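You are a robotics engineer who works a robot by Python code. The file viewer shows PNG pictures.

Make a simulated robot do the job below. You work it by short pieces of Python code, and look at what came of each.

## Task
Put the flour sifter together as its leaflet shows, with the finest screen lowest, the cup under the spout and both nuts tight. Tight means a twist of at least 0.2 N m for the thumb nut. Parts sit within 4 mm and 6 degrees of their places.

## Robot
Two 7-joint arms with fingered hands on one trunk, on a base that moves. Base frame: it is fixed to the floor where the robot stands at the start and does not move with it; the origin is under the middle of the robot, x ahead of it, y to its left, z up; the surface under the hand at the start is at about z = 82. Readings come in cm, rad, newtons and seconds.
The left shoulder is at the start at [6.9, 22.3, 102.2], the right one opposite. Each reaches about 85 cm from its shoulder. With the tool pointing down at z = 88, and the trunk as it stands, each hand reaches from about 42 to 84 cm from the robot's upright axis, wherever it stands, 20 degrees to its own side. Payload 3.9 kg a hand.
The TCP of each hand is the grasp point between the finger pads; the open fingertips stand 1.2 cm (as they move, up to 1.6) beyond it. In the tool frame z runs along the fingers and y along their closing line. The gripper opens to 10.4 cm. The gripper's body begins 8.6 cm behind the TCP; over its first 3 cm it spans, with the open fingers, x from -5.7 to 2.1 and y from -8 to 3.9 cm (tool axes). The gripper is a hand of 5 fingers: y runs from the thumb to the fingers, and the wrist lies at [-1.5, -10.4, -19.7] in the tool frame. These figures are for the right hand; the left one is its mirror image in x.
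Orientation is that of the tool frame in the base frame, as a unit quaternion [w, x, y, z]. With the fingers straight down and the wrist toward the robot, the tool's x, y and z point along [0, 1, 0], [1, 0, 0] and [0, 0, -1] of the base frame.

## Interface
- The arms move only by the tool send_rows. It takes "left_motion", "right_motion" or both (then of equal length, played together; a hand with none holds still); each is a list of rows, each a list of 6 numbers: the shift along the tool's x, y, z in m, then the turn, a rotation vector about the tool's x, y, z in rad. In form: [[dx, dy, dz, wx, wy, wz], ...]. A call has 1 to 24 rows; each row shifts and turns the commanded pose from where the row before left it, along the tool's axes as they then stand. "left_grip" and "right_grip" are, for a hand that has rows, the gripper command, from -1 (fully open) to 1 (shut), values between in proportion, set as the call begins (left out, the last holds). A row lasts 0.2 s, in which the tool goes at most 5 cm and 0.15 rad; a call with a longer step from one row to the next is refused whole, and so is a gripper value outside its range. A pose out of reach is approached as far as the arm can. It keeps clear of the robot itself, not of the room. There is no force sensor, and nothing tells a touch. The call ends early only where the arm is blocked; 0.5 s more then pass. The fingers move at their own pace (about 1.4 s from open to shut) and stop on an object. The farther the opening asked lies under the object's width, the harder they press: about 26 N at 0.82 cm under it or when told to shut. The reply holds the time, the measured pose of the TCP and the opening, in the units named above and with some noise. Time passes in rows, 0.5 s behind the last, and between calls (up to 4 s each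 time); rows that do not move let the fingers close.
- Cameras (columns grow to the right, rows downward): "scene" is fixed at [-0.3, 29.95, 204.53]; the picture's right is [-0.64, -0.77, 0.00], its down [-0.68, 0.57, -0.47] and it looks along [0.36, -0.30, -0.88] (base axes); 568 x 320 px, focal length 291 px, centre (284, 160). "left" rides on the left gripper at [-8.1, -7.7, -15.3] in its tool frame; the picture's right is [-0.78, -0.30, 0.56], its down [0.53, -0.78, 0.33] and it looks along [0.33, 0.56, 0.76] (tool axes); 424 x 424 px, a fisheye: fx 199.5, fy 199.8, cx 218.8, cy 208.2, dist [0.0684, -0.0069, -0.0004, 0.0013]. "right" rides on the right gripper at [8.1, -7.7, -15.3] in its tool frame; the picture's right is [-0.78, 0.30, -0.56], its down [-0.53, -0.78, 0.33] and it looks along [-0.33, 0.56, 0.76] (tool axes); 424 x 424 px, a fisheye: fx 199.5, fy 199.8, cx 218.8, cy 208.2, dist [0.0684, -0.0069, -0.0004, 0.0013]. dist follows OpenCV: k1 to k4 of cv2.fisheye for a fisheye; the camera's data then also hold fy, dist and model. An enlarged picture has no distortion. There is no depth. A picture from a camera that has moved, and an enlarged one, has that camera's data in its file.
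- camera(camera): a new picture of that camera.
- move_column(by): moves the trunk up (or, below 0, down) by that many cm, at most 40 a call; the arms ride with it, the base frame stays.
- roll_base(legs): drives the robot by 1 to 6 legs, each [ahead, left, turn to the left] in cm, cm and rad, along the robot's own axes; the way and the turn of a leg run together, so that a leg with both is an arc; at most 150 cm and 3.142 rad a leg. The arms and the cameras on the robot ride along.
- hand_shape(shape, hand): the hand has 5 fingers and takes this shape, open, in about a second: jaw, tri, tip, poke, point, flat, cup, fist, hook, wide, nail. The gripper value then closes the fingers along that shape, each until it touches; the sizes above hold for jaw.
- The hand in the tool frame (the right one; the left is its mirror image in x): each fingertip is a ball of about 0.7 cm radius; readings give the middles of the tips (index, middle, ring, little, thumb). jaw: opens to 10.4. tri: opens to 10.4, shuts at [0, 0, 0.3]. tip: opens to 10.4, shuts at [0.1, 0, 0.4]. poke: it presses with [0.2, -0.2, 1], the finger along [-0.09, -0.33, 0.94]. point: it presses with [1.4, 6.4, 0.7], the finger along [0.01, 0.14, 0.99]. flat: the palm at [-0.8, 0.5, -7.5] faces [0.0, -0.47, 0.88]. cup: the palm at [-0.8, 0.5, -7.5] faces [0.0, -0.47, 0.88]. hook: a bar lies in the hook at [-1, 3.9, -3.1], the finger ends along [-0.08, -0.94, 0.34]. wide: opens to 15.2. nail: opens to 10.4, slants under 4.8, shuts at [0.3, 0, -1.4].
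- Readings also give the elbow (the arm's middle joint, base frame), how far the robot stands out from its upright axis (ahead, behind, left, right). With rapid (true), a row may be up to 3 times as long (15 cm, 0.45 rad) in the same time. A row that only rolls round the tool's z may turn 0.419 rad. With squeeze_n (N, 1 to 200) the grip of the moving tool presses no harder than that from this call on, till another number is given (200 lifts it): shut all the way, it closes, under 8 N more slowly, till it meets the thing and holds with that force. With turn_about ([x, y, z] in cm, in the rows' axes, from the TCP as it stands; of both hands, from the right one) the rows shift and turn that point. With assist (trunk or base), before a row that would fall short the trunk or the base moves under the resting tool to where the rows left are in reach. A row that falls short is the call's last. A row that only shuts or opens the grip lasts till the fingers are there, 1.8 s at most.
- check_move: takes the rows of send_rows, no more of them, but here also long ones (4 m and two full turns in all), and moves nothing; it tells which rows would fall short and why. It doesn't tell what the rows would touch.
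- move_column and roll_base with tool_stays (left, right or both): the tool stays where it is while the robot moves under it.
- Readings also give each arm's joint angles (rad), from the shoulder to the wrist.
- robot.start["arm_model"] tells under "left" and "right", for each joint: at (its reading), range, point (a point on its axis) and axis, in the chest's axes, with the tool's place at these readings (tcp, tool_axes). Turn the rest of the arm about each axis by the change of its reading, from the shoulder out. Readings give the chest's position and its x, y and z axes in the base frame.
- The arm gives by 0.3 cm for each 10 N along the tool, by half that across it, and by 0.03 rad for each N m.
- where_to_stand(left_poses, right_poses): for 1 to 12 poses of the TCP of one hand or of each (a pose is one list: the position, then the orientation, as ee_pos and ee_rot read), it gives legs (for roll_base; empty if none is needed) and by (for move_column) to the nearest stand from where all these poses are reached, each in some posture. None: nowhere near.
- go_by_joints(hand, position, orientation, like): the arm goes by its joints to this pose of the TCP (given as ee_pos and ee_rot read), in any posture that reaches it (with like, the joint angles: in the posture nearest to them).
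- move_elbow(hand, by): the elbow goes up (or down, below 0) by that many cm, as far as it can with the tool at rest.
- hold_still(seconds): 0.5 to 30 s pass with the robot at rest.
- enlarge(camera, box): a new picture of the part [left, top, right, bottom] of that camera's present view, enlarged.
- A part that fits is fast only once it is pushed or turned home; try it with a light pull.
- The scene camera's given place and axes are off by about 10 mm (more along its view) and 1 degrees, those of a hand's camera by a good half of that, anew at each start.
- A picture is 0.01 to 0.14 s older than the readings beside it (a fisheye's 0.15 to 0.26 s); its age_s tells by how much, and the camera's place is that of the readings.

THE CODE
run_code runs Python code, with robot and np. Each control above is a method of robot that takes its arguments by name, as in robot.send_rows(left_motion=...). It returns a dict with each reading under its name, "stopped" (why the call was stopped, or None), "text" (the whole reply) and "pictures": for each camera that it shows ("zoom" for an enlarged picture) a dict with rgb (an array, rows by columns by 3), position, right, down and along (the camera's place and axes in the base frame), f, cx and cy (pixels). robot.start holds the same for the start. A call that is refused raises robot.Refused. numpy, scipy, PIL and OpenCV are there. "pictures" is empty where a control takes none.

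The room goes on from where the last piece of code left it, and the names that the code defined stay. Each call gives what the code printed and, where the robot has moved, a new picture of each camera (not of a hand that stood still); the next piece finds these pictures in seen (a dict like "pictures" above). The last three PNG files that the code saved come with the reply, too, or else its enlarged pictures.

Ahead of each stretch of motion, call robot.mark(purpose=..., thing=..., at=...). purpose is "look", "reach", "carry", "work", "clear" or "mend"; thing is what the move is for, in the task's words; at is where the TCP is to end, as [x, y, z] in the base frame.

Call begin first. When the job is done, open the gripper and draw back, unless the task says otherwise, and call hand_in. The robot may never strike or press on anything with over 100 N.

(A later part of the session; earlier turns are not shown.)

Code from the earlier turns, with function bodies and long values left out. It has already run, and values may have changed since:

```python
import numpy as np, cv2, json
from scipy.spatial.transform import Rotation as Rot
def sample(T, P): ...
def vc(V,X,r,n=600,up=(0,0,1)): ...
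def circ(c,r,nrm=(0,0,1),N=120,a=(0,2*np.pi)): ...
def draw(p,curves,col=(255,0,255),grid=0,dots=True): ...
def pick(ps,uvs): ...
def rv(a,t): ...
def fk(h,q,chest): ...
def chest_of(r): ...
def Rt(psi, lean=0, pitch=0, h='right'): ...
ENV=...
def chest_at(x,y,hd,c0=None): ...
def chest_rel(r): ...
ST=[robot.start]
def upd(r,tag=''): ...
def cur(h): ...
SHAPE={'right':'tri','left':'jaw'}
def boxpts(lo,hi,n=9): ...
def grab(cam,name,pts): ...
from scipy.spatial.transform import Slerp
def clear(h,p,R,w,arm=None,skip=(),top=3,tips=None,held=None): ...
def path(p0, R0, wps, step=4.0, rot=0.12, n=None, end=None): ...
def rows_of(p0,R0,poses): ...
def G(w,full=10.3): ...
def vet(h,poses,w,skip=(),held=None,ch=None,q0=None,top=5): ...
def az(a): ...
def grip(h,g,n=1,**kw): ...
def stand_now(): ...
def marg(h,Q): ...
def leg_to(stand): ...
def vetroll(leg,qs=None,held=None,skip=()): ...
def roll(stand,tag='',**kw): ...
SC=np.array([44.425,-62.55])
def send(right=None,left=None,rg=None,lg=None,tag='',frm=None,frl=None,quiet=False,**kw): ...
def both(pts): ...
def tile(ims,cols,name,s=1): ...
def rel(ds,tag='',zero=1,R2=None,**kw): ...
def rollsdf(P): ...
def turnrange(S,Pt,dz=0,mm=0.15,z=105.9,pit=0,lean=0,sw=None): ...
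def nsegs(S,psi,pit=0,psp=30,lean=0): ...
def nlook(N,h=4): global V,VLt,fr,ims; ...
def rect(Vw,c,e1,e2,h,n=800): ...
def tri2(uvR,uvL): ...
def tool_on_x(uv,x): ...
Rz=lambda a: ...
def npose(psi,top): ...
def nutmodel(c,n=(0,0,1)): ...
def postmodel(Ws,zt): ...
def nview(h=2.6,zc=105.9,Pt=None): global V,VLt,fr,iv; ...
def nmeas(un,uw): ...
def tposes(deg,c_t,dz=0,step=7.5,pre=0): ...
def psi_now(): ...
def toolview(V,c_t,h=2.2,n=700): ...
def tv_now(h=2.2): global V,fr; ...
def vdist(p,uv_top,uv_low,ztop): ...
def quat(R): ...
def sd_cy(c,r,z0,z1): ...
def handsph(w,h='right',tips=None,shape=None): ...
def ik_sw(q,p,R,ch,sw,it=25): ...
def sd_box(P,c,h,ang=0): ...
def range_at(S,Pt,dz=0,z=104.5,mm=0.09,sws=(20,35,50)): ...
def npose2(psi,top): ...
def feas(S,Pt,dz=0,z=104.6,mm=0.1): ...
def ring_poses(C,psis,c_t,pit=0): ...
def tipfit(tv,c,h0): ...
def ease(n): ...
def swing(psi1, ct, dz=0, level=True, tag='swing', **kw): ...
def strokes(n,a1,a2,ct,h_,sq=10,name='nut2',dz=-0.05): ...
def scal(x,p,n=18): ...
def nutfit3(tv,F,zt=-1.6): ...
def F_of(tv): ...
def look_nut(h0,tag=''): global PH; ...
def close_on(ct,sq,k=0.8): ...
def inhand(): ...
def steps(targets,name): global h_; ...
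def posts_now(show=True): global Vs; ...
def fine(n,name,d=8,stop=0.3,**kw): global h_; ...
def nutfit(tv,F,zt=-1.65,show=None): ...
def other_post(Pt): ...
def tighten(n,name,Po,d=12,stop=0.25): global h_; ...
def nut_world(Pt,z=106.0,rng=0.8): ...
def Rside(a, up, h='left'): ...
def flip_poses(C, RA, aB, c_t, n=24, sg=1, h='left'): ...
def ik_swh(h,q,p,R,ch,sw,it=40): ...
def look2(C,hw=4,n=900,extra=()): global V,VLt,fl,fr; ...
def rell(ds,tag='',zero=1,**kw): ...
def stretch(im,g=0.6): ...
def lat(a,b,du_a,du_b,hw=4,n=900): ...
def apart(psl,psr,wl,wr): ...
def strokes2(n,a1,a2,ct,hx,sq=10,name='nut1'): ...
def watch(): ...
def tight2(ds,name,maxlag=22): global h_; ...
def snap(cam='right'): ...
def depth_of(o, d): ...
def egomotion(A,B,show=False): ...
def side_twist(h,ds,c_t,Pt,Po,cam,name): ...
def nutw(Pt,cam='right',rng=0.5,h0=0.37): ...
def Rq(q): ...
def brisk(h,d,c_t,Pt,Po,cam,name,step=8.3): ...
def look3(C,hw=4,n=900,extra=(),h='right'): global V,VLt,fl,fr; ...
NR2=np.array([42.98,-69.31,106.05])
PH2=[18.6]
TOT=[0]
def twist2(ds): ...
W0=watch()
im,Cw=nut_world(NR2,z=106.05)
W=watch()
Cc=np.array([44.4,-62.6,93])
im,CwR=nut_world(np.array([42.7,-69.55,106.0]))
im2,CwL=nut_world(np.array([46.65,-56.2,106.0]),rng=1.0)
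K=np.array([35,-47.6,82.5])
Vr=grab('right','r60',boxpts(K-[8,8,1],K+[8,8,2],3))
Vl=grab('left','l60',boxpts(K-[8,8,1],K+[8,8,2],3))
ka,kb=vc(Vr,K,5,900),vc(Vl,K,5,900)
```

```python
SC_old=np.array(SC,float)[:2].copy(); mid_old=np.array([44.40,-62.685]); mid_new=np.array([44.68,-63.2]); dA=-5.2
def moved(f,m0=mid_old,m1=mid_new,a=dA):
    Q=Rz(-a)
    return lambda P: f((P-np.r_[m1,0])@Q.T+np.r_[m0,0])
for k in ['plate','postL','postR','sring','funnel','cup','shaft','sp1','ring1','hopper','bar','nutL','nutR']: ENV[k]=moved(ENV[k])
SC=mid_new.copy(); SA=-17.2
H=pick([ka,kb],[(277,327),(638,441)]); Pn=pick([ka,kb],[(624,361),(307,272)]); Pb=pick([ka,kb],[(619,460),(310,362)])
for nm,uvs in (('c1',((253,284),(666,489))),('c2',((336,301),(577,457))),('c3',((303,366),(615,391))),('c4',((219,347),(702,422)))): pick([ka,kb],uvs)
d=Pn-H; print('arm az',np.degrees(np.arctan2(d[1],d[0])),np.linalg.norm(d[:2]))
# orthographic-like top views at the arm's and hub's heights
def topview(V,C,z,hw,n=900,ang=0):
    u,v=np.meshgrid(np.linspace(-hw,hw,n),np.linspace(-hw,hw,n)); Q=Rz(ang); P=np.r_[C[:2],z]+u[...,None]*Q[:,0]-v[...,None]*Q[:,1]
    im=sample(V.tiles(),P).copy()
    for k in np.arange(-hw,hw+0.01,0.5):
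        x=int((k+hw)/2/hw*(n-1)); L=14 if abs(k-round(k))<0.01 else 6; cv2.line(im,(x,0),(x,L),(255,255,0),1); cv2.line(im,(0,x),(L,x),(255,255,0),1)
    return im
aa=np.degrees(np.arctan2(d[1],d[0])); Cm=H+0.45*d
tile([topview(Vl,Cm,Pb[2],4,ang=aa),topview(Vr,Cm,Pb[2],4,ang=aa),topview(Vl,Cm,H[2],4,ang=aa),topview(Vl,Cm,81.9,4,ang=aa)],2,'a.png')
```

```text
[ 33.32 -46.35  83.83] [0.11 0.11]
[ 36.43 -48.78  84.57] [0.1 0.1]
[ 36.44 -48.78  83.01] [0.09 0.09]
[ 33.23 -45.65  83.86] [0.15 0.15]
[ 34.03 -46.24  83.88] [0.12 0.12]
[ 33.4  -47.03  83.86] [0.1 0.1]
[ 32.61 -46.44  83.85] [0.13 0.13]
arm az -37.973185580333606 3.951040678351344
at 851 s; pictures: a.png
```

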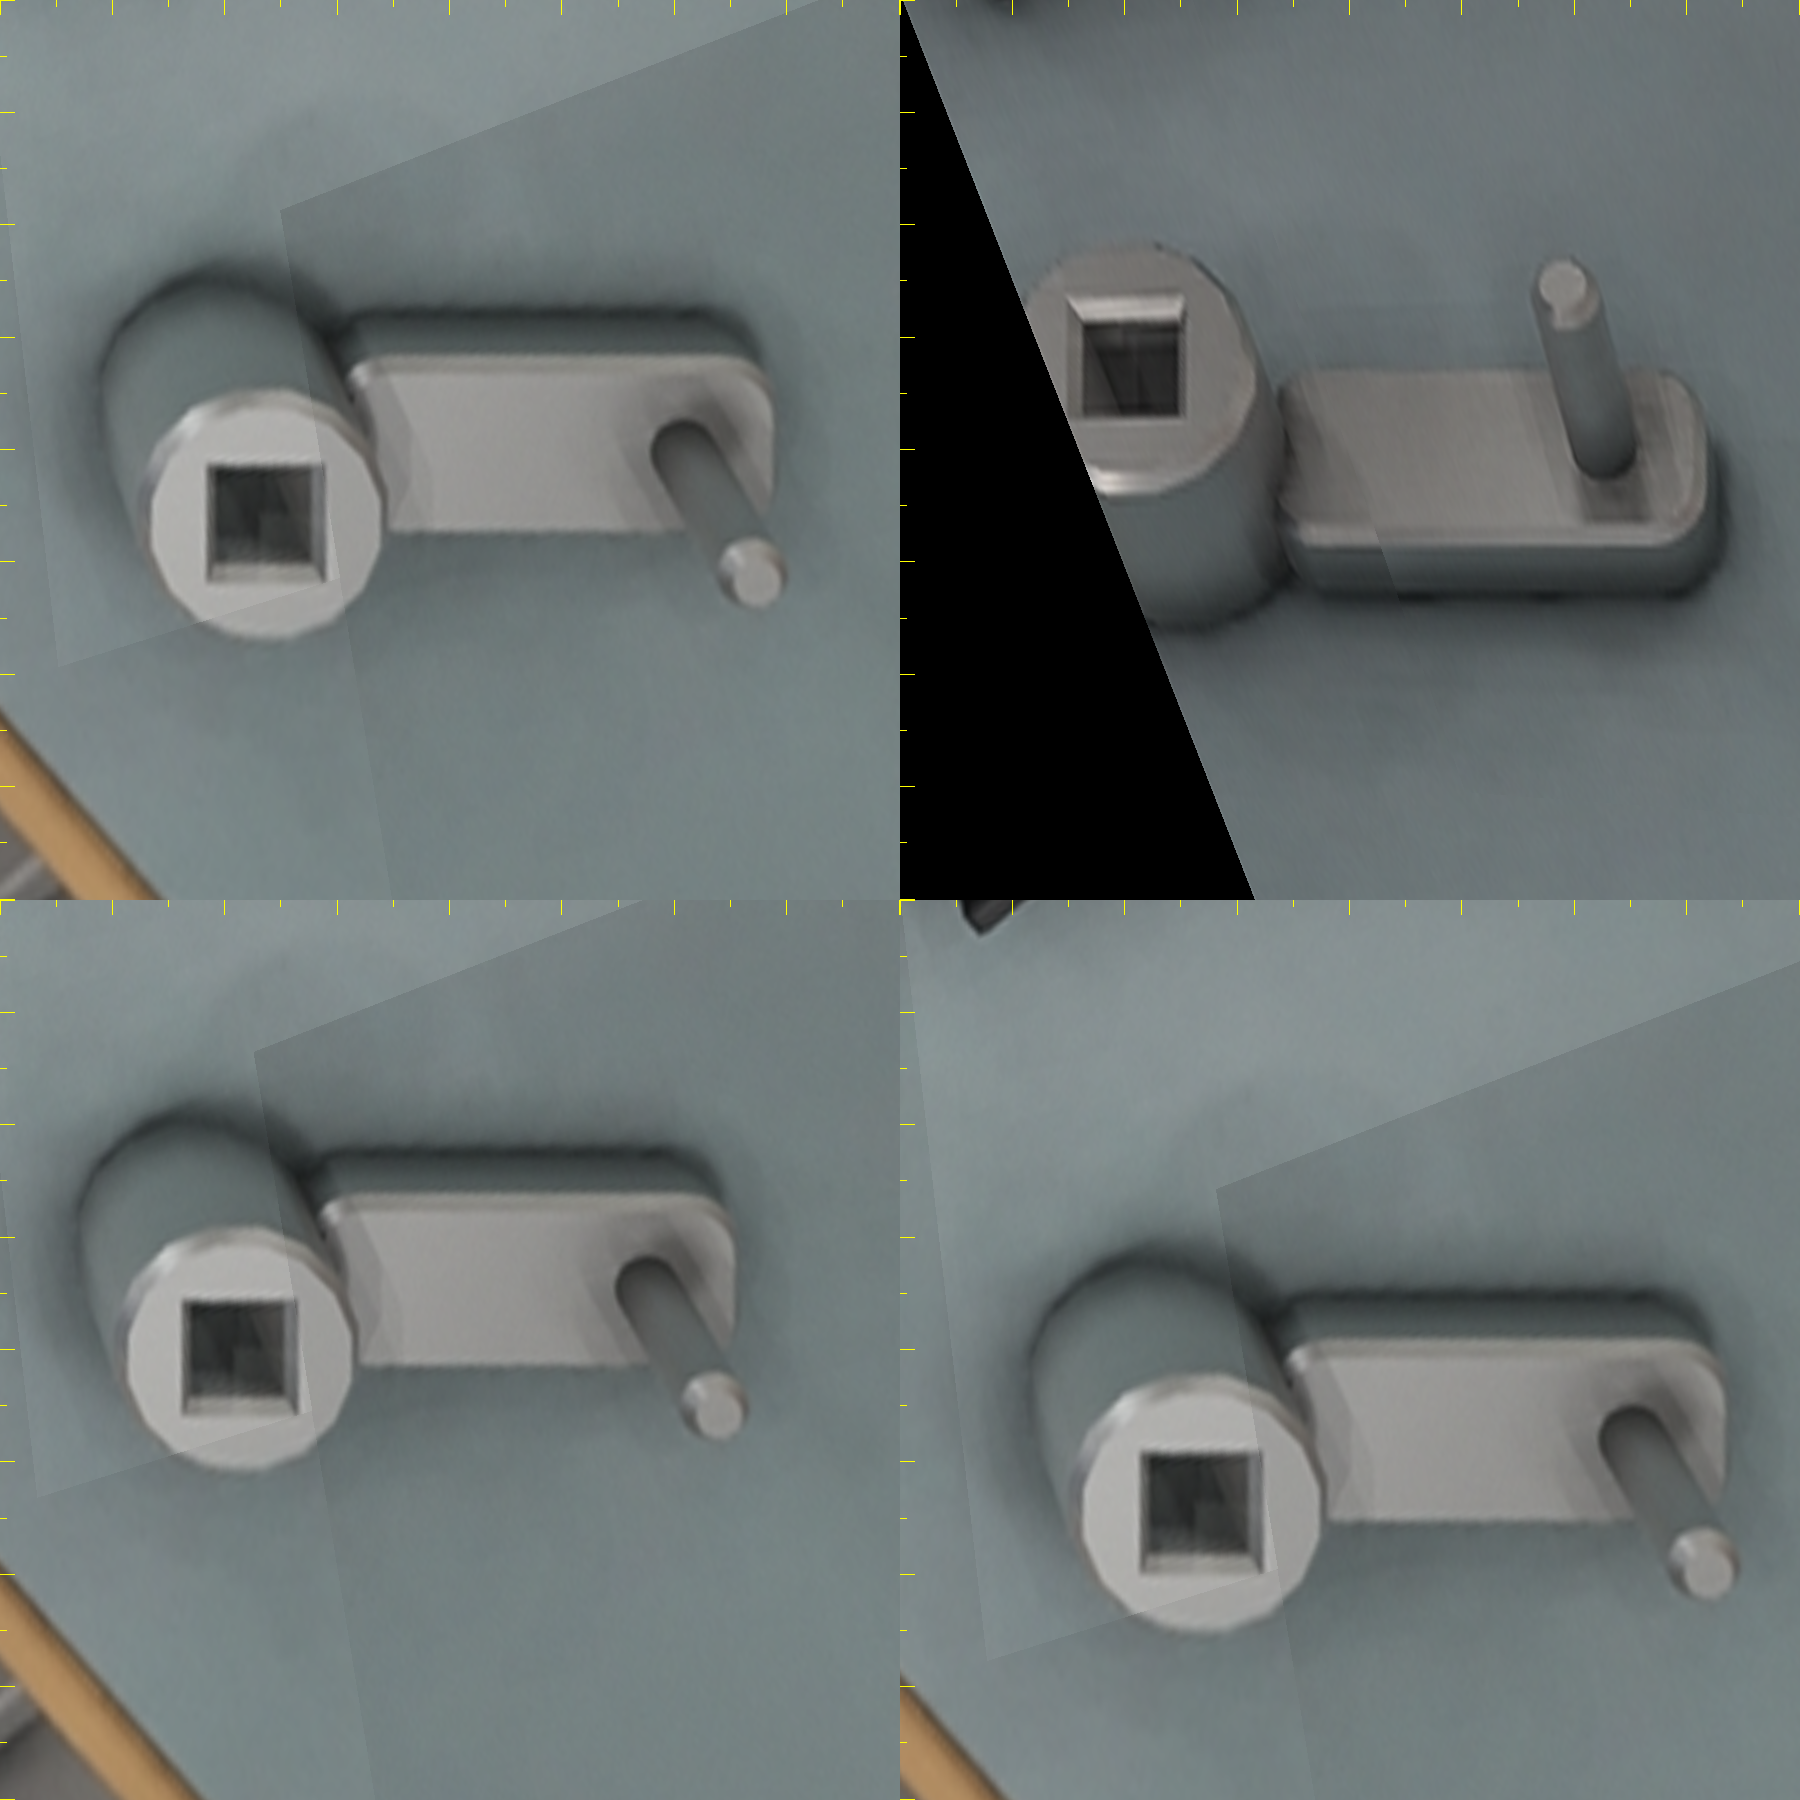

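```python
HUB=np.array([33.35,-46.33,81.9]); KA=-38.0; ua=np.array([np.cos(np.radians(KA)),np.sin(np.radians(KA)),0])
p,R=cur('right'); ch=chest_of(ST[0]); qr=np.array(ST[0]['right_joint angles']); print(qr,ch[0])
SHAPE['right']='nail'
Rk=Rt(52); hub_t=np.array([0.25+1.5,-0.1,-0.3]); pk=HUB-Rk@hub_t; print(pk)
Rp=Rt(SA); pp=np.r_[SC,104.6]-Rp@hub_t
for S in (stand_now(),(-8,-36.3,0),(-10,-30,0)):
    ch_=chest_at(*S,c0=chest_rel(ST[0])); print(S)
    for nm,P_,R_ in (('pick',pk,Rk),('place',pp,Rp),('above',pp+[0,0,4],Rp)):
        o_=[]
        for sw in (25,45,65):
            q=ik_swh('right',[1.1,0.99,-0.7,2.0,1.44,-1.48,0.16],P_,R_,ch_,sw)
            o_.append(None if q is None else (sw,round(marg('right',q[None]),2),np.round(q,1).tolist()))
        print('  ',nm,o_)
print(clear('right',pk,Rk,3.0,skip=('table','crank'),top=4),clear('right',pp,Rp,3.0,skip=('shaft',),top=4))
SHAPE['right']='tip'
```

```text
[-0.129  0.37   0.463  2.239  0.885 -0.653  1.265] [ -4.89 -36.24 118.25]
[ 34.79058497 -47.32860651  81.6       ]
(-2.49, -36.32, np.float64(0.057295779513082325))
   pick [(25, np.float64(0.42), [0.2, 0.3, -0.3, 2.1, 0.7, -1.5, -0.3]), (45, np.float64(0.42), [0.3, 0.6, -0.6, 2.1, 0.8, -1.3, -0.1]), (65, np.float64(0.42), [0.6, 0.8, -1.0, 2.1, 0.9, -1.0, 0.1])]
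   place [(25, np.float64(-0.13), [0.8, 0.5, -0.2, 2.1, 0.3, -2.1, 0.5]), (45, np.float64(0.02), [0.9, 0.7, -0.4, 2.1, 0.7, -2.0, 0.8]), (65, np.float64(0.24), [1.1, 1.0, -0.8, 2.1, 0.9, -1.8, 1.1])]
   above [(25, np.float64(-0.21), [0.9, 0.5, -0.2, 2.0, 0.4, -2.2, 0.5]), (45, np.float64(-0.05), [1.0, 0.7, -0.4, 2.0, 0.7, -2.1, 0.8]), (65, np.float64(0.18), [1.3, 1.0, -0.8, 2.0, 1.0, -1.8, 1.1])]
(-8, -36.3, 0)
   pick [(25, np.float64(0.55), [0.3, 0.3, -0.3, 1.9, 0.7, -1.5, -0.4]), (45, np.float64(0.61), [0.5, 0.6, -0.6, 1.9, 0.9, -1.3, -0.2]), (65, np.float64(0.61), [0.7, 0.8, -1.0, 1.9, 1.0, -1.0, 0.0])]
   place [(25, np.float64(-0.0), [0.9, 0.4, -0.2, 1.8, 0.3, -2.0, 0.5]), (45, np.float64(0.12), [1.0, 0.7, -0.5, 1.8, 0.6, -1.9, 0.8]), (65, np.float64(0.32), [1.2, 0.9, -0.9, 1.8, 0.9, -1.7, 1.0])]
   above [(25, np.float64(-0.08), [1.0, 0.4, -0.2, 1.8, 0.3, -2.1, 0.5]), (45, np.float64(0.06), [1.1, 0.7, -0.5, 1.8, 0.7, -1.9, 0.8]), (65, np.float64(0.26), [1.4, 0.9, -0.9, 1.8, 0.9, -1.7, 1.0])]
(-10, -30, 0)
   pick [(25, np.float64(0.52), [0.3, 0.4, -0.2, 1.8, 0.8, -1.5, -0.6]), (45, np.float64(0.7), [0.4, 0.6, -0.5, 1.8, 1.0, -1.3, -0.4]), (65, np.float64(0.7), [0.6, 0.8, -0.8, 1.8, 1.1, -1.0, -0.2])]
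   place [(25, np.float64(0.11), [0.9, 0.5, -0.1, 1.7, 0.4, -1.9, 0.4]), (45, np.float64(0.24), [1.0, 0.8, -0.4, 1.7, 0.7, -1.8, 0.6]), (65, np.float64(0.44), [1.2, 1.0, -0.8, 1.7, 0.9, -1.6, 0.8])]
   above [(25, np.float64(0.04), [1.0, 0.5, -0.2, 1.7, 0.4, -2.0, 0.4]), (45, np.float64(0.19), [1.1, 0.8, -0.5, 1.7, 0.7, -1.8, 0.6]), (65, np.float64(0.38), [1.3, 1.0, -0.9, 1.7, 1.0, -1.6, 0.8])]
[(2.2, 'chan', 'index'), (4.4, 'plate', 'little'), (5.4, 'hopper', 'wrist'), (6.1, 'ring1', 'wrist')] [(0.5, 'bar', 'index'), (0.9, 'nutR', 'little'), (1.0, 'postR', 'little'), (1.5, 'hopper', 'thumb')]
at 851 s; pictures: none, as the robot has not moved
```

```python
Cs=np.r_[SC,105.9]; V,VLt,fr=both(boxpts(Cs-[3,3,2.5],Cs+[3,3,2.5],3)); a=vc(V,Cs,2,900); b=vc(VLt,Cs,2,900)
tile([draw(a,[],grid=50),draw(b,[],grid=50)],2,'a.png'); print(az(a['along']),az(b['along']),a['along'],b['along'])
```

```text
Traceback (most recent call last):
  File "code476", line 2, in <module>
    tile([draw(a,[],grid=50),draw(b,[],grid=50)],2,'a.png'); print(az(a['along']),az(b['along']),a['along'],b['along'])
                                                                   ~~^^^^^^^^^^^^
  File "code27", line 12, in az
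    def az(a): return np.array([np.cos(np.radians(a)),np.sin(np.radians(a)),0])
                      ~~~~~~~~^^^^^^^^^^^^^^^^^^^^^^^^^^^^^^^^^^^^^^^^^^^^^^^^^
ValueError: setting an array element with a sequence. The requested array has an inhomogeneous shape after 1 dimensions. The detected shape was (3,) + inhomogeneous part.
at 851 s; pictures: a.png
```

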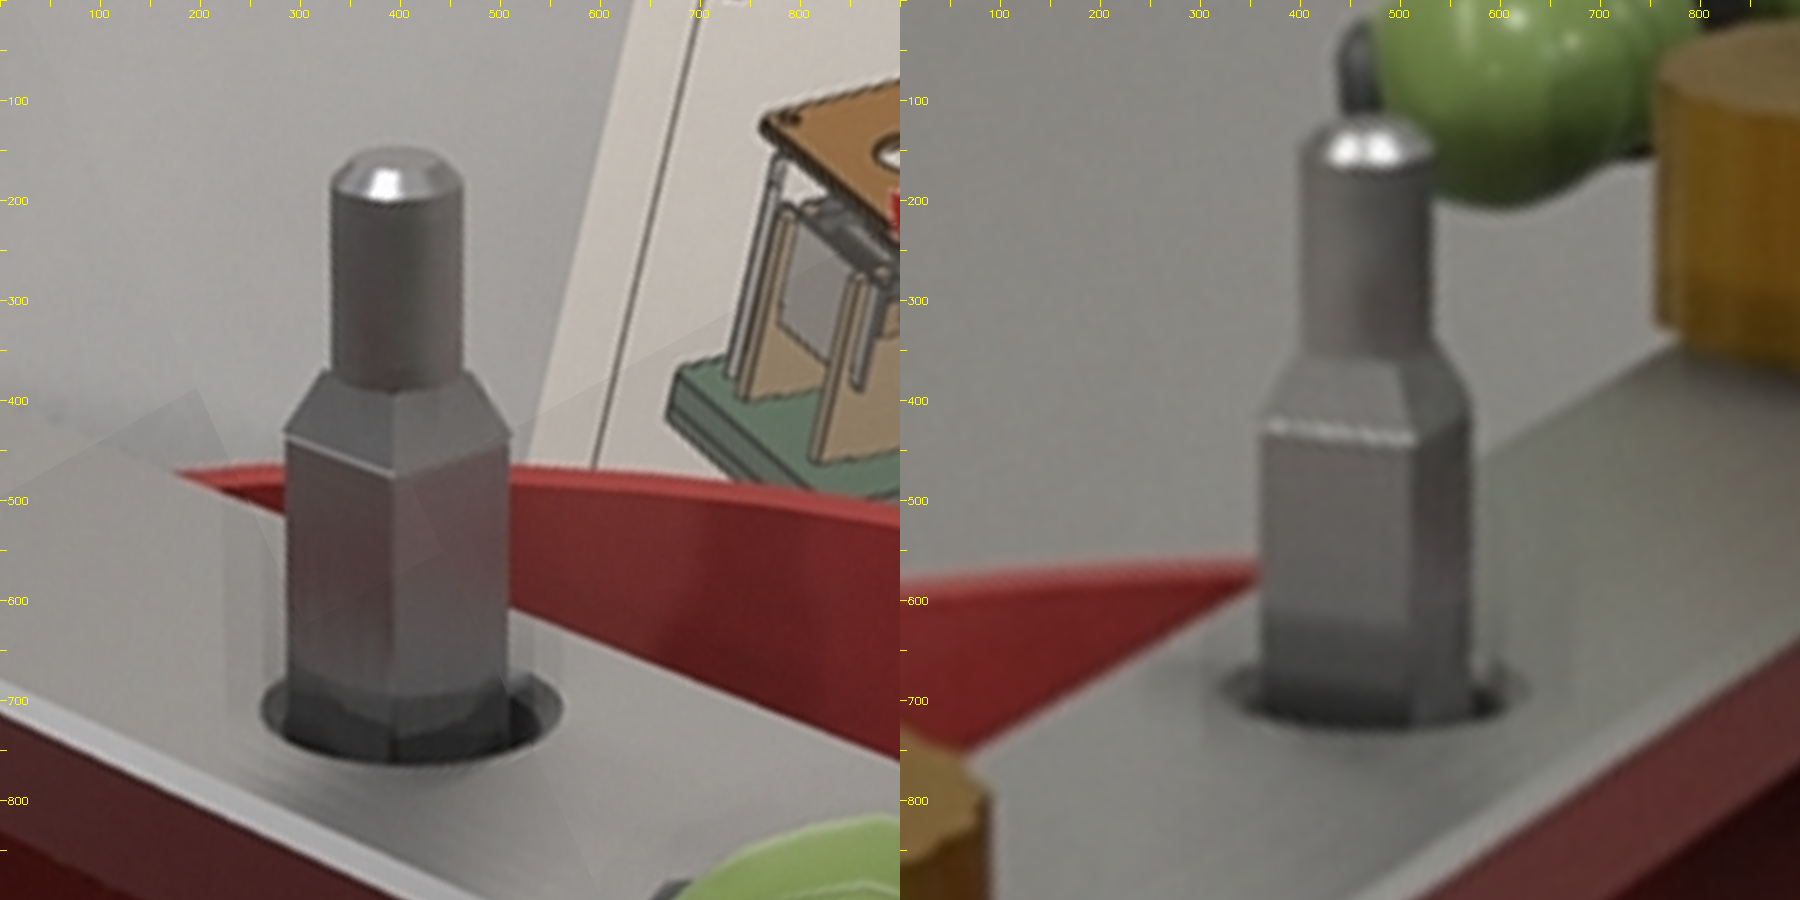

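```python
azd=lambda v:np.degrees(np.arctan2(v[1],v[0]))
print([(round(azd(c['along']),1),round((azd(c['along'])+180-al+45)%90-45,1)) for c,al in ((a,np.degrees(np.arctan2(117,109))),(b,np.degrees(np.arctan2(62,154))))])
TIP=pick([a,b],[(397,160),(467,125)]); HB=pick([a,b],[(412,712),(474,693)])
p,R=cur('right'); Rk=Rt(52); hov=pk+[0,0,3.0]
Sl=Slerp([0,1],Rot.from_matrix(np.array([R,Rk])))
w1=[(p-3.2*R[:,2]+[0,0,0.8],R),(np.array([36.5,-71.5,110]),Sl(0.25).as_matrix())]
ps1=path(p,R,w1,step=2.5); q1=vet('right',ps1,4.4,skip=('nutR','postR'),top=3); print(clear('right',*ps1[-1],10.4,top=3))
SHAPE['right']='nail'
w2=[(np.array([33.5,-60,108]),Sl(0.6).as_matrix()),(np.array([33.5,-49,99]),Sl(0.9).as_matrix()),(hov+[0,0,4],Rk),(hov,Rk)]
ps2=path(*ps1[-1],w2,step=3.5); vet('right',ps2,6,q0=q1,top=4); print('apart',apart([cur('left')]*len(ps2),ps2,4.4,6))
SHAPE['right']='tip'
print(robot.check_move(right_motion=rows_of(p,R,w1+w2+[(pk,Rk)]).tolist())['text'])
```

```text
[(np.float64(29.9), np.float64(-17.1)), (np.float64(-84.0), np.float64(-16.0))]
[ 44.55 -63.04 107.34] [0.09 0.09]
[ 44.53 -63.12 104.74] [0.07 0.07]
  rows 8 margin 0.26 (row 2 j4) dq 0.16 q [-0.36, 0.79, 0.76, 2.19, 1.66, -0.74, 0.63] sw 49 elb [-8.0, -83.0, 97.0] [(0.9, 'bar', 'middle', 0), (1.3, 'hopper', 'thumb', 0), (5.0, 'ring1', 'little', 0)]
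[(5.2, 'postR', 'index'), (5.4, 'nutR', 'index'), (6.7, 'bar', 'index')]
  rows 19 margin -0.16 (row 18 j1) dq 0.39 q [-1.31, 2.38, 0.77, 2.14, 0.65, -0.45, 1.04] sw 120 elb [23.0, -80.0, 122.0] [(1.4, 'table', 'index', 18), (1.9, 'chan', 'index', 18), (2.0, 'crank', 'index', 18), (3.1, 'hopper', 'little', 9)]
apart 8.90529159787234
every row is in reach
right fingertips at the last pose, as now bent (base frame): [[36.5, -45.1, 81.2], [35.2, -48.1, 86.3], [36.4, -49.3, 87.2], [37.2, -50.1, 87.8], [33.0, -49.7, 81.3]]
at 851 s; pictures: scene
```

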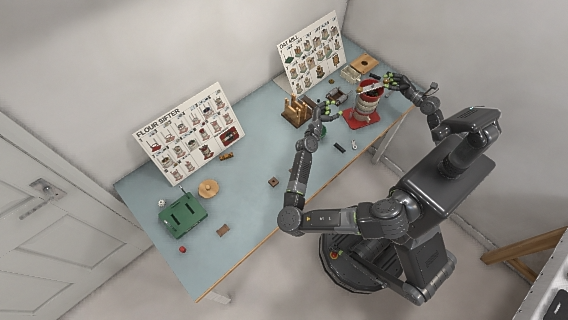

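```python
SA_sq=-16.5
S4=(-9,-29,0); Sl=Slerp([0,1],Rot.from_matrix(np.array([R,Rk])))
w1=[(p-3.0*R[:,2]+[0,0,1.0],R),(np.array([40.5,-72,112.5]),Sl(0.3).as_matrix())]
ps1=path(p,R,w1,step=2.5); q1=vet('right',ps1,4.4,skip=('nutR','postR'),top=3); print(clear('right',*ps1[-1],10.4,top=3))
vetroll(leg_to(S4),{'right':q1})
ch4=chest_at(*S4,c0=chest_rel(ST[0])); p4,R4=fk('right',q1,ch4)[:2]; print(p4)
SHAPE['right']='nail'
w2=[(np.array([34.5,-54,106]),Sl(0.7).as_matrix()),(np.array([34.5,-48,95]),Sl(0.95).as_matrix()),(hov+[0,0,3],Rk),(hov,Rk)]
ps2=path(p4,R4,w2,step=3.5); q2=vet('right',ps2,6,q0=q1,ch=ch4,top=4); pl4=fk('left',ST[0]['left_joint angles'],ch4)[:2]; print('apart',apart([pl4]*len(ps2),ps2,4.4,6))
ps3=path(pk,Rk,[(pk+[0,0,4],Rk),(np.array([35.5,-50,104]),Rt(35)),(np.array([40,-58,110.5]),Rt(5)),(pp+[0,0,4.5],Rp)],step=3.5); vet('right',ps3,1.5,q0=q2,ch=ch4,top=4,skip=('table','crank')); print('apart',apart([pl4]*len(ps3),ps3,4.4,2))
SHAPE['right']='tip'
```

```text
rows 9 margin 0.26 (row 1 j4) dq 0.14 q [-0.15, 0.94, 0.63, 2.05, 1.68, -0.8, 0.6] sw 49 elb [-3.0, -86.0, 100.0] [(0.9, 'bar', 'middle', 0), (1.4, 'hopper', 'thumb', 0), (5.0, 'ring1', 'little', 0)]
[(6.3, 'hopper', 'thumb'), (6.6, 'postR', 'ring'), (6.7, 'nutR', 'ring')]
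  roll [-6.51, 7.32, -0.0] chest gap 16.7 [(5.6, 'postR', 'right', 'thumb', 0), (5.7, 'nutR', 'right', 'thumb', 0), (6.0, 'hopper', 'right', 'little', 7), (6.5, 'bar', 'right', 'little', 6)]
[ 33.95429843 -64.72297219 112.49999992]
  rows 17 margin 0.47 (row 0 j4) dq 0.15 q [0.61, 0.85, -0.71, 1.89, 1.14, -1.11, -0.21] sw 63 elb [6.0, -75.0, 100.0] [(1.5, 'table', 'index', 16), (1.9, 'chan', 'index', 16), (2.0, 'crank', 'index', 16), (3.1, 'hopper', 'little', 9)]
apart 13.363197160701032
  rows 17 margin 0.26 (row 14 j6) dq 0.10 q [1.19, 0.9, -0.63, 1.71, 0.85, -1.74, 0.71] sw 55 elb [12.0, -76.0, 111.0] [(2.3, 'shaft', 'index', 16), (3.2, 'chan', 'index', 0), (4.8, 'bar', 'index', 16), (4.9, 'nutR', 'ring', 16)]
apart 12.719568990384174
at 851 s; pictures: none, as the robot has not moved
```

```python
robot.mark(purpose='clear',thing='thumb nut',at=[40.5,-72,112.5])
r=send(right=ps1,frm=(p,R),tag='off nut2')
robot.mark(purpose='reach',thing='crank',at=np.round(pk,1).tolist())
r=roll(S4,'to crank stand')
r=upd(robot.hand_shape(shape='nail',hand='right'),'nail'); SHAPE['right']='nail'
p,R=cur('right'); ps2=path(p,R,w2,step=3.5); vet('right',ps2,6,top=3)
r=send(right=ps2+ps2[-1:],frm=(p,R),rg=G(2.8),tag='crank hover'); print(r['right_fingertips'])
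def crank_curves(hub,a_,n=(0,0,1)):
    u=az(a_); v=az(a_+90); o=[circ(hub+[0,0,1.45],1.03,N=40),circ(hub+3.95*u+[0,0,2.18],0.22,N=12)]
    for s in np.linspace(-0.51,0.51,7):
        for q in (-0.51,0.51): o.append(hub+s*u+q*v+[0,0,1.45]); o.append(hub+q*u+s*v+[0,0,1.45])
    for s in np.linspace(1.4,4.3,12):
        for q in (-0.72,0.72): o.append(hub+s*u+q*v+[0,0,0.62])
    return o
a,b=look3(HUB+1.6*ua+[0,0,1.5],hw=4,extra=crank_curves(HUB,KA))
```

```text
t 853.6 stopped None base [-2.49, -36.32, 0.001] chest [-4.73, -36.34, 118.21]
  right [40.69, -71.98, 112.49] [-0.202, 0.632, 0.544, 0.514] w 4.39 q [-0.15, 0.94, 0.63, 2.06, 1.68, -0.8, 0.61] elb [-2.62, -85.54, 100.03] sw 49
  err right [ 0.19  0.02 -0.01] [-0.04  0.03 -0.01]
t 855.4 stopped None base [-9.47, -28.97, -0.009] chest [-11.28, -28.98, 118.26]
  stand [ -9.47 -28.97  -0.52] right [34.13, -64.7, 112.41] w 4.39
  rows 17 margin 0.47 (row 0 j4) dq 0.15 q [0.6, 0.85, -0.71, 1.9, 1.13, -1.11, -0.21] sw 63 elb [6.0, -75.0, 100.0] [(1.4, 'table', 'index', 16), (1.9, 'chan', 'index', 16), (2.0, 'crank', 'index', 16)]
t 860.0 stopped None base [-9.46, -28.98, -0.009] chest [-11.24, -28.85, 118.23]
  right [34.63, -47.32, 84.45] [0.002, 0.326, 0.945, 0.001] w 2.78 q [0.6, 0.86, -0.72, 1.92, 1.12, -1.11, -0.19] elb [5.81, -74.91, 100.1] sw 63
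  err right [-0.16  0.01 -0.15] [ 0.03 -0.25 -0.07]
[[0.16, 2.11, -1.38], [-0.96, -0.38, -4.72], [-2.49, -0.73, -5.56], [-3.68, -0.7, -6.17], [0.19, -2.24, -1.47]]
tips [[35.88, -45.43, 85.8], [33.17, -48.84, 85.88]]
at 860 s; pictures: scene, right, left, a.png
```

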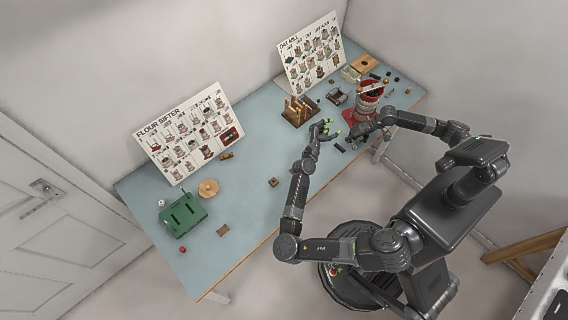

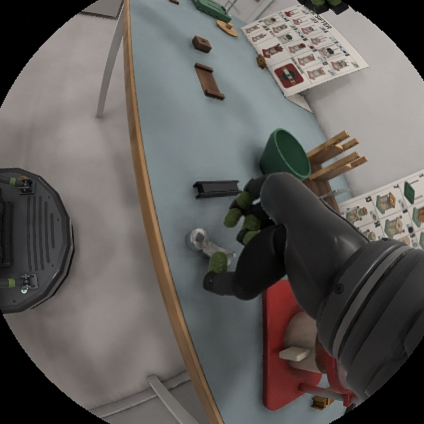

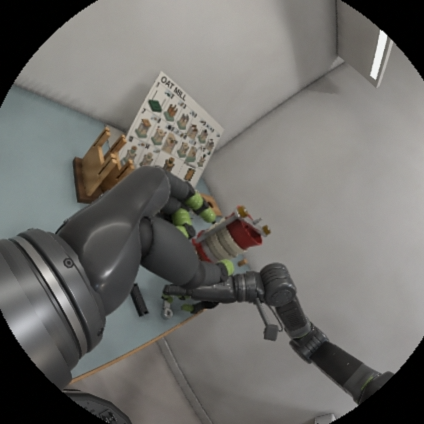

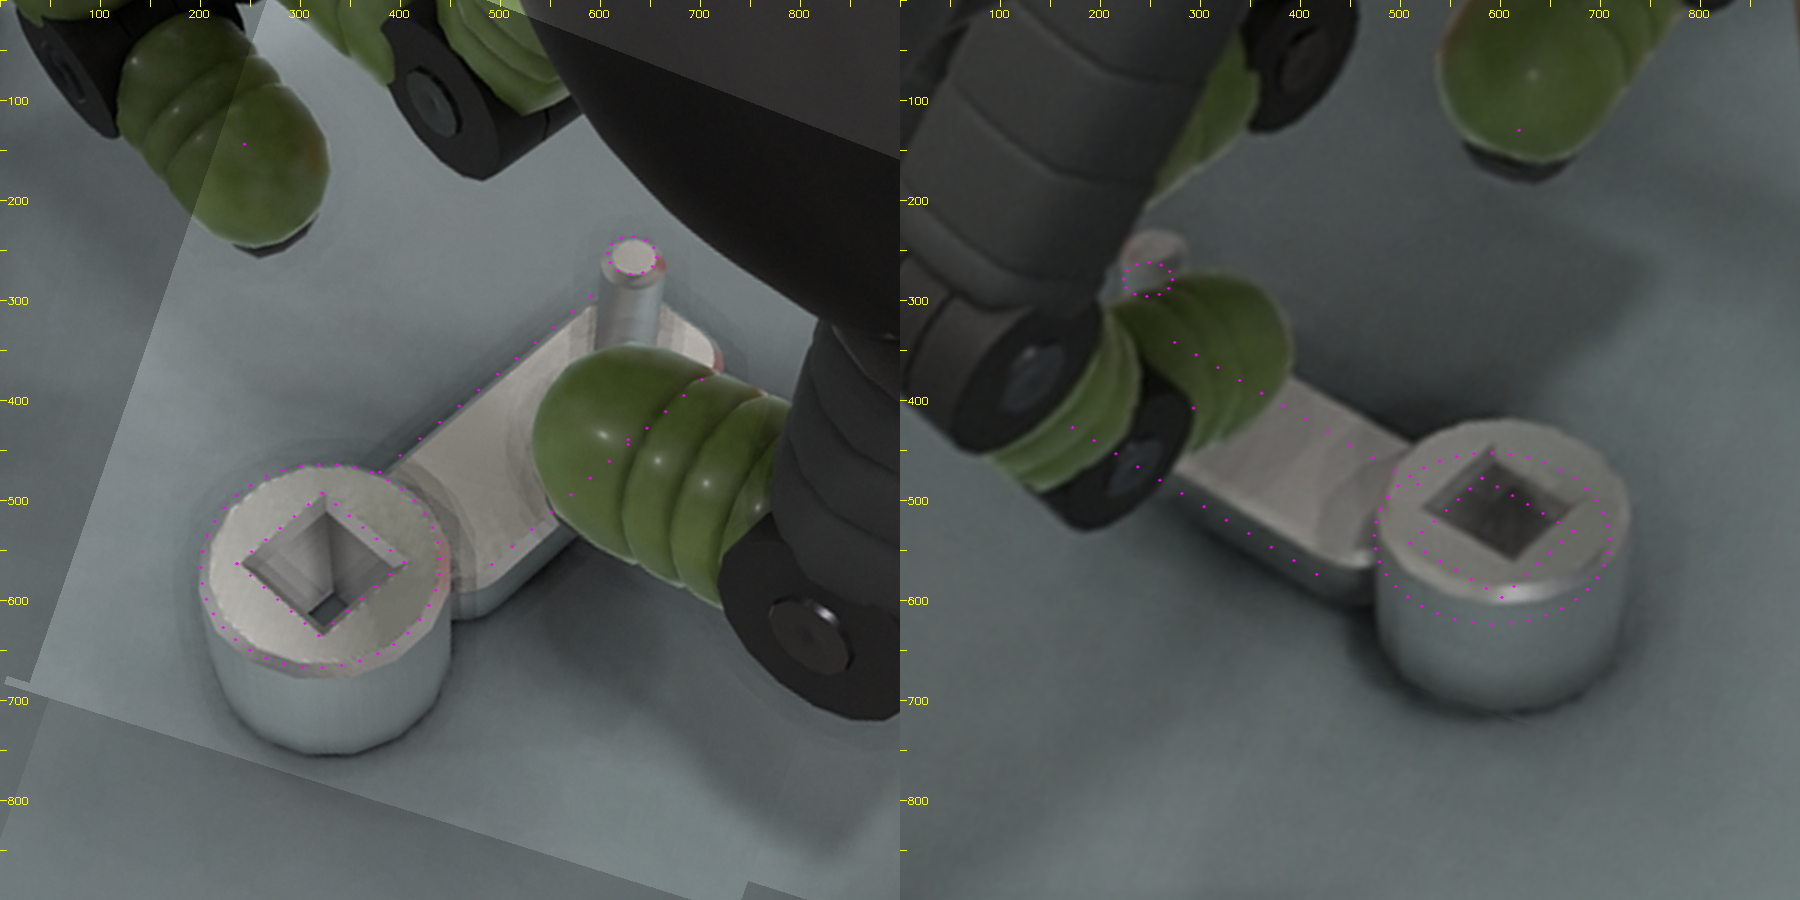

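```python
HUB2=HUB+0.03*a['right']; now_t=(HUB2-fr[0])@fr[1]; print('hub in tool',np.round(now_t,2),fr[0])
p,R=cur('right'); hub_t=np.array([1.7,-0.08,-0.25]); d=R@(now_t-hub_t); print(d)
r=rel([d*[1,1,0.25],d*[1,1,0.55],d*[1,1,0.8],d*[1,1,0.93],d],'crank down',zero=2)
a,b=look3(HUB+1.6*ua+[0,0,1.0],hw=4,extra=crank_curves(HUB,KA)); print('hub in tool',np.round((HUB2-fr[0])@fr[1],2))
```

```text
hub in tool [ 1.58 -0.19  2.52] [ 34.70458537 -47.19254795  84.41910406]
[ 0.03961899 -0.1539124  -2.7651381 ]
t 861.5 stopped None base [-9.46, -28.98, -0.009] chest [-11.24, -28.85, 118.23]
  right [34.82, -47.36, 81.79] [0.002, 0.327, 0.945, 0.001] w 2.78 q [0.56, 0.84, -0.73, 1.87, 1.1, -1.05, -0.23] elb [5.01, -74.45, 99.23] sw 63
  err right [0.15 0.11 0.11] [ 0.    0.   -0.11]
[[0.16, 2.11, -1.38], [-0.96, -0.38, -4.72], [-2.49, -0.73, -5.56], [-3.68, -0.7, -6.17], [0.19, -2.24, -1.47]]
tips [[35.97, -45.53, 83.22], [33.25, -48.93, 83.29]]
hub in tool [ 1.7  -0.17 -0.07]
at 862 s; pictures: scene, right, a.png
```

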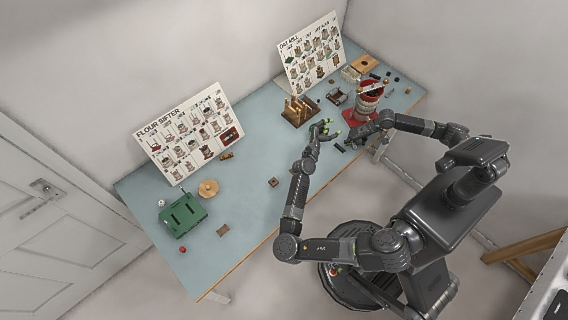

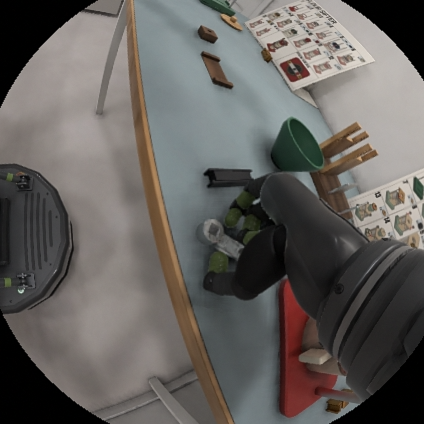

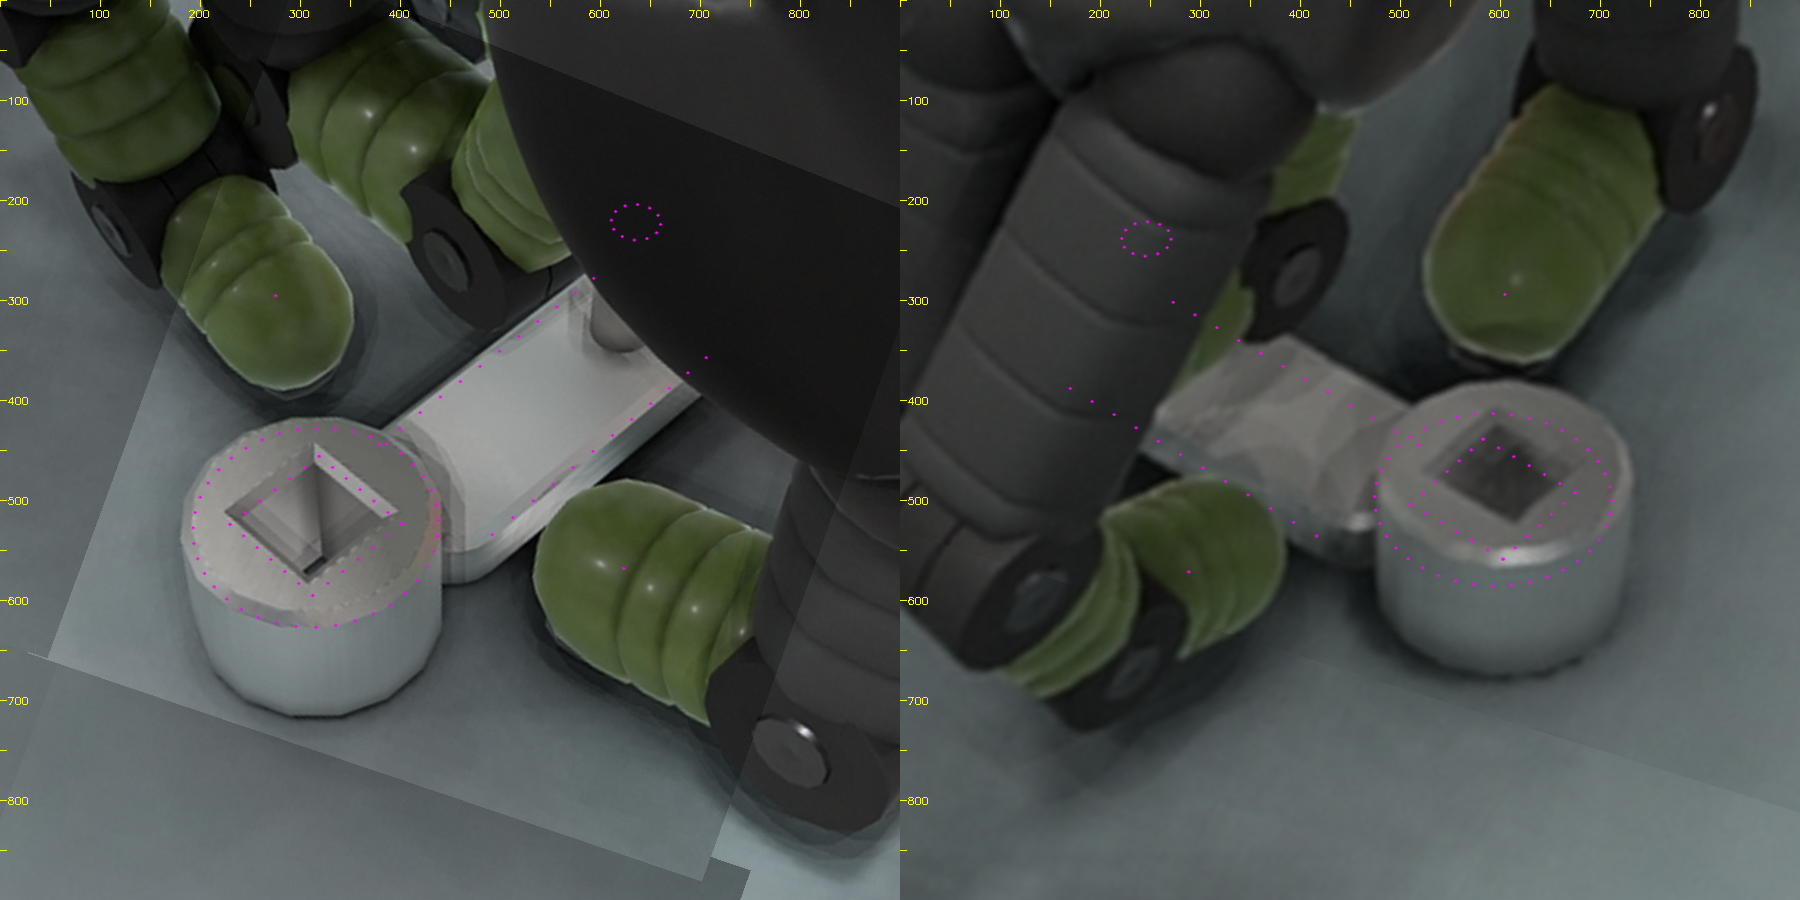

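```python
r=upd(robot.send_rows(right_motion=[[0,-0.0005,0.0018,0,0,0],[0]*6]),'crank touch'); print(r['right_ee_pos'],r['right_fingertips'])
r=grip('right',1,squeeze_n=9); print(r['right_ee_pos'])
a,b=look3(HUB+1.6*ua+[0,0,1.0],hw=4,extra=crank_curves(HUB,KA)); print('hub in tool',np.round((HUB2-fr[0])@fr[1],2))
```

```text
[34.71, -47.44, 81.74] [[0.16, 2.11, -1.38], [-0.96, -0.38, -4.72], [-2.49, -0.73, -5.56], [-3.68, -0.7, -6.17], [0.19, -2.24, -1.47]]
grip t 863.8 None w 0.96 [[0.29, 1.08, -1.32], [-0.82, -0.45, -5.29], [-2.57, -0.71, -5.9], [-3.54, -0.67, -6.63], [0.23, -1.49, -1.41]]
[34.63, -47.44, 81.72]
tips [[35.27, -46.39, 83.21], [33.72, -48.44, 83.29]]
hub in tool [ 1.81 -0.09 -0.01]
at 864 s; pictures: scene, right, a.png
```

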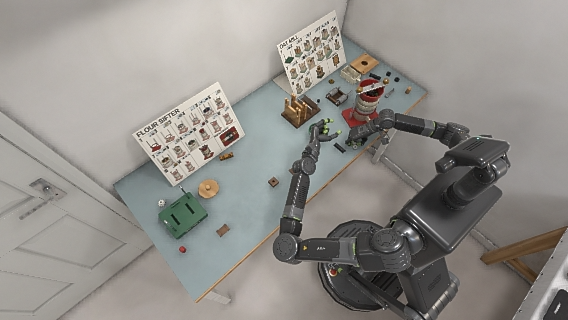

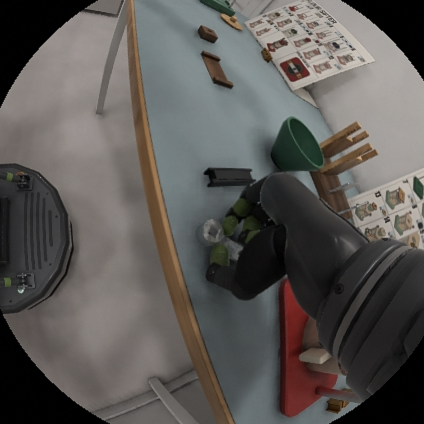

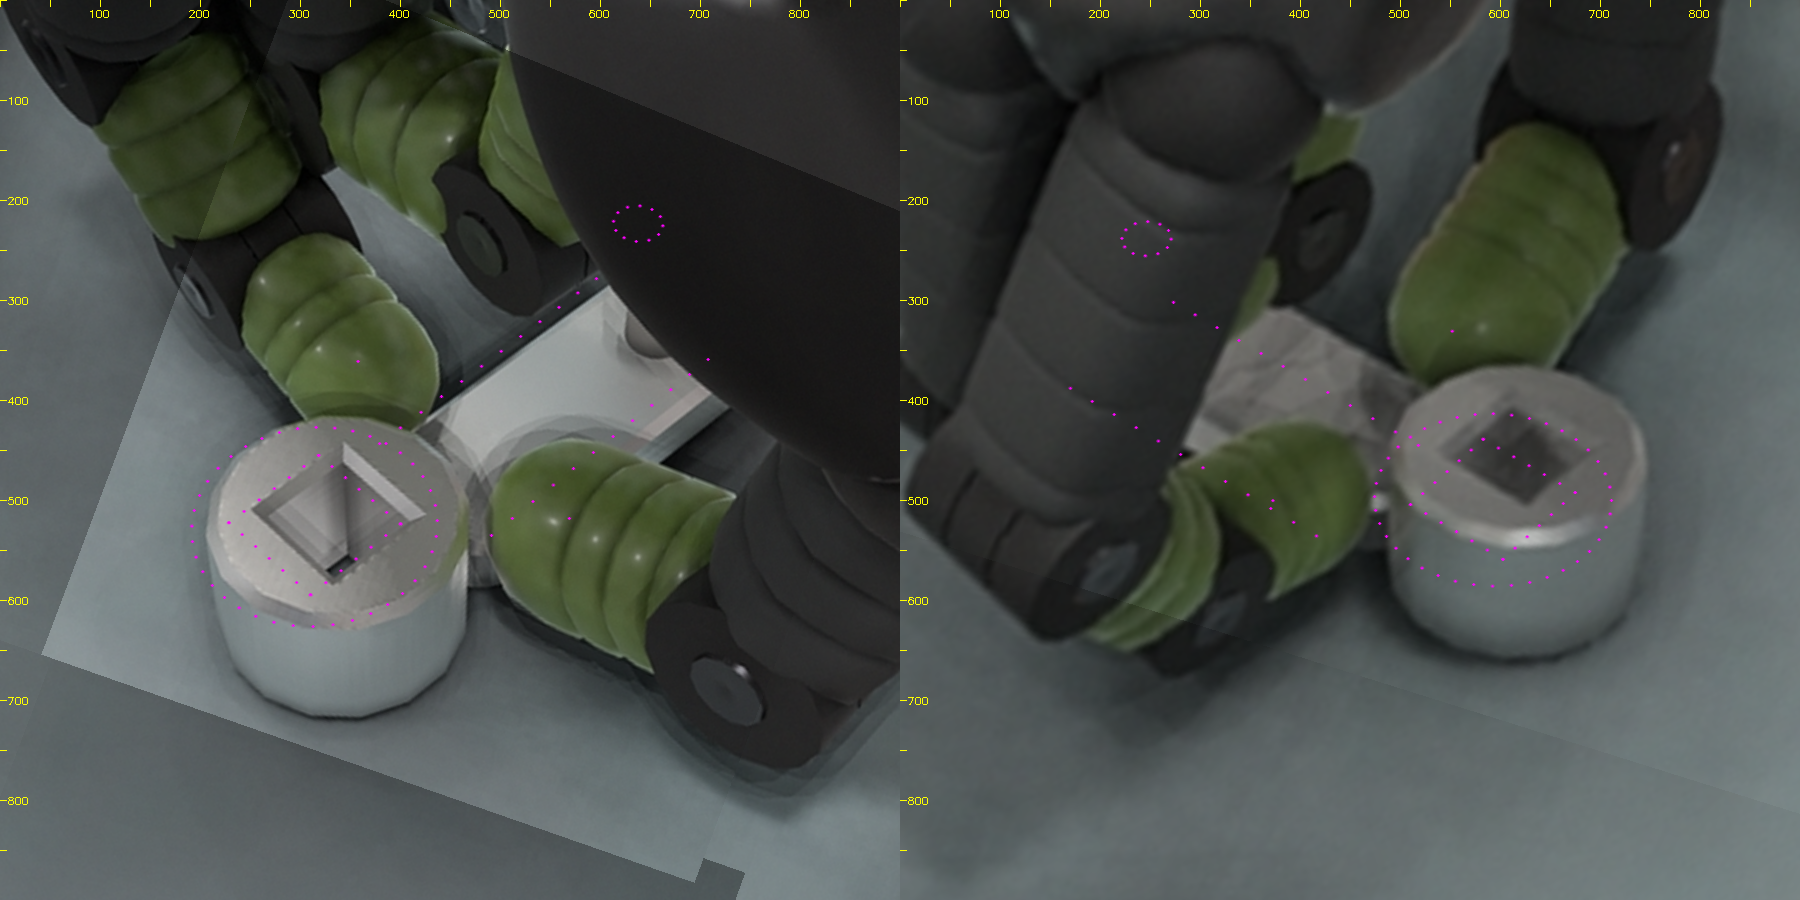

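```python
robot.mark(purpose='carry',thing='crank',at=np.round(pp,1).tolist())
r=rel([[0,0,z] for z in (0.3,0.8,1.3,1.6)],'crank lift',zero=2)
def crank_model(x,p):
    # x: hub top centre, yaw, tilt along arm, tilt across
    Q=Rz(np.degrees(x[3]))@rv([0,1,0],x[4])@rv([1,0,0],x[5]); o=[]
    s=np.linspace(-0.42,0.42,14)
    for k in range(4):
        W=Q@Rz(90*k); o.append((x[:3]+np.outer(s,W[:,0])+0.51*W[:,1],np.tile(W[:,0],(14,1))))
    v=Q.T@(p['position']-x[:3]); a0=np.arctan2(v[1],v[0]); t=np.linspace(a0-1.1,a0+1.1,30)
    o.append((x[:3]+np.c_[1.09*np.cos(t),1.09*np.sin(t),-1.43+0*t]@Q.T,np.c_[-np.sin(t),np.cos(t),0*t]@Q.T))
    t=t+np.pi; o.append((x[:3]+np.c_[1.04*np.cos(t),1.04*np.sin(t),0*t]@Q.T,np.c_[-np.sin(t),np.cos(t),0*t]@Q.T))
    return o
HUB3=HUB+0.25*a['right']+[0,0,1.6]
a,b=look3(HUB3+1.2*ua+[0,0,1.0],hw=4,extra=crank_curves(HUB3,KA)); print('hub in tool',np.round((HUB3-fr[0])@fr[1],2))
```

```text
t 865.1 stopped None base [-9.46, -28.98, -0.009] chest [-11.23, -28.85, 118.23]
  right [34.93, -47.45, 83.22] [0.002, 0.327, 0.945, 0.001] w 0.96 q [0.59, 0.85, -0.72, 1.89, 1.12, -1.08, -0.22] elb [5.56, -74.97, 99.86] sw 63
  err right [ 0.3  -0.01 -0.1 ] [-0.04 -0.11 -0.  ]
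[[0.29, 1.08, -1.32], [-0.78, -0.28, -5.9], [-2.54, -0.47, -6.45], [-3.65, -0.41, -6.99], [0.23, -1.49, -1.41]]
tips [[35.52, -46.28, 84.69], [33.98, -48.34, 84.77]]
hub in tool [ 1.8  -0.48 -0.14]
at 865 s; pictures: scene, right, a.png
```

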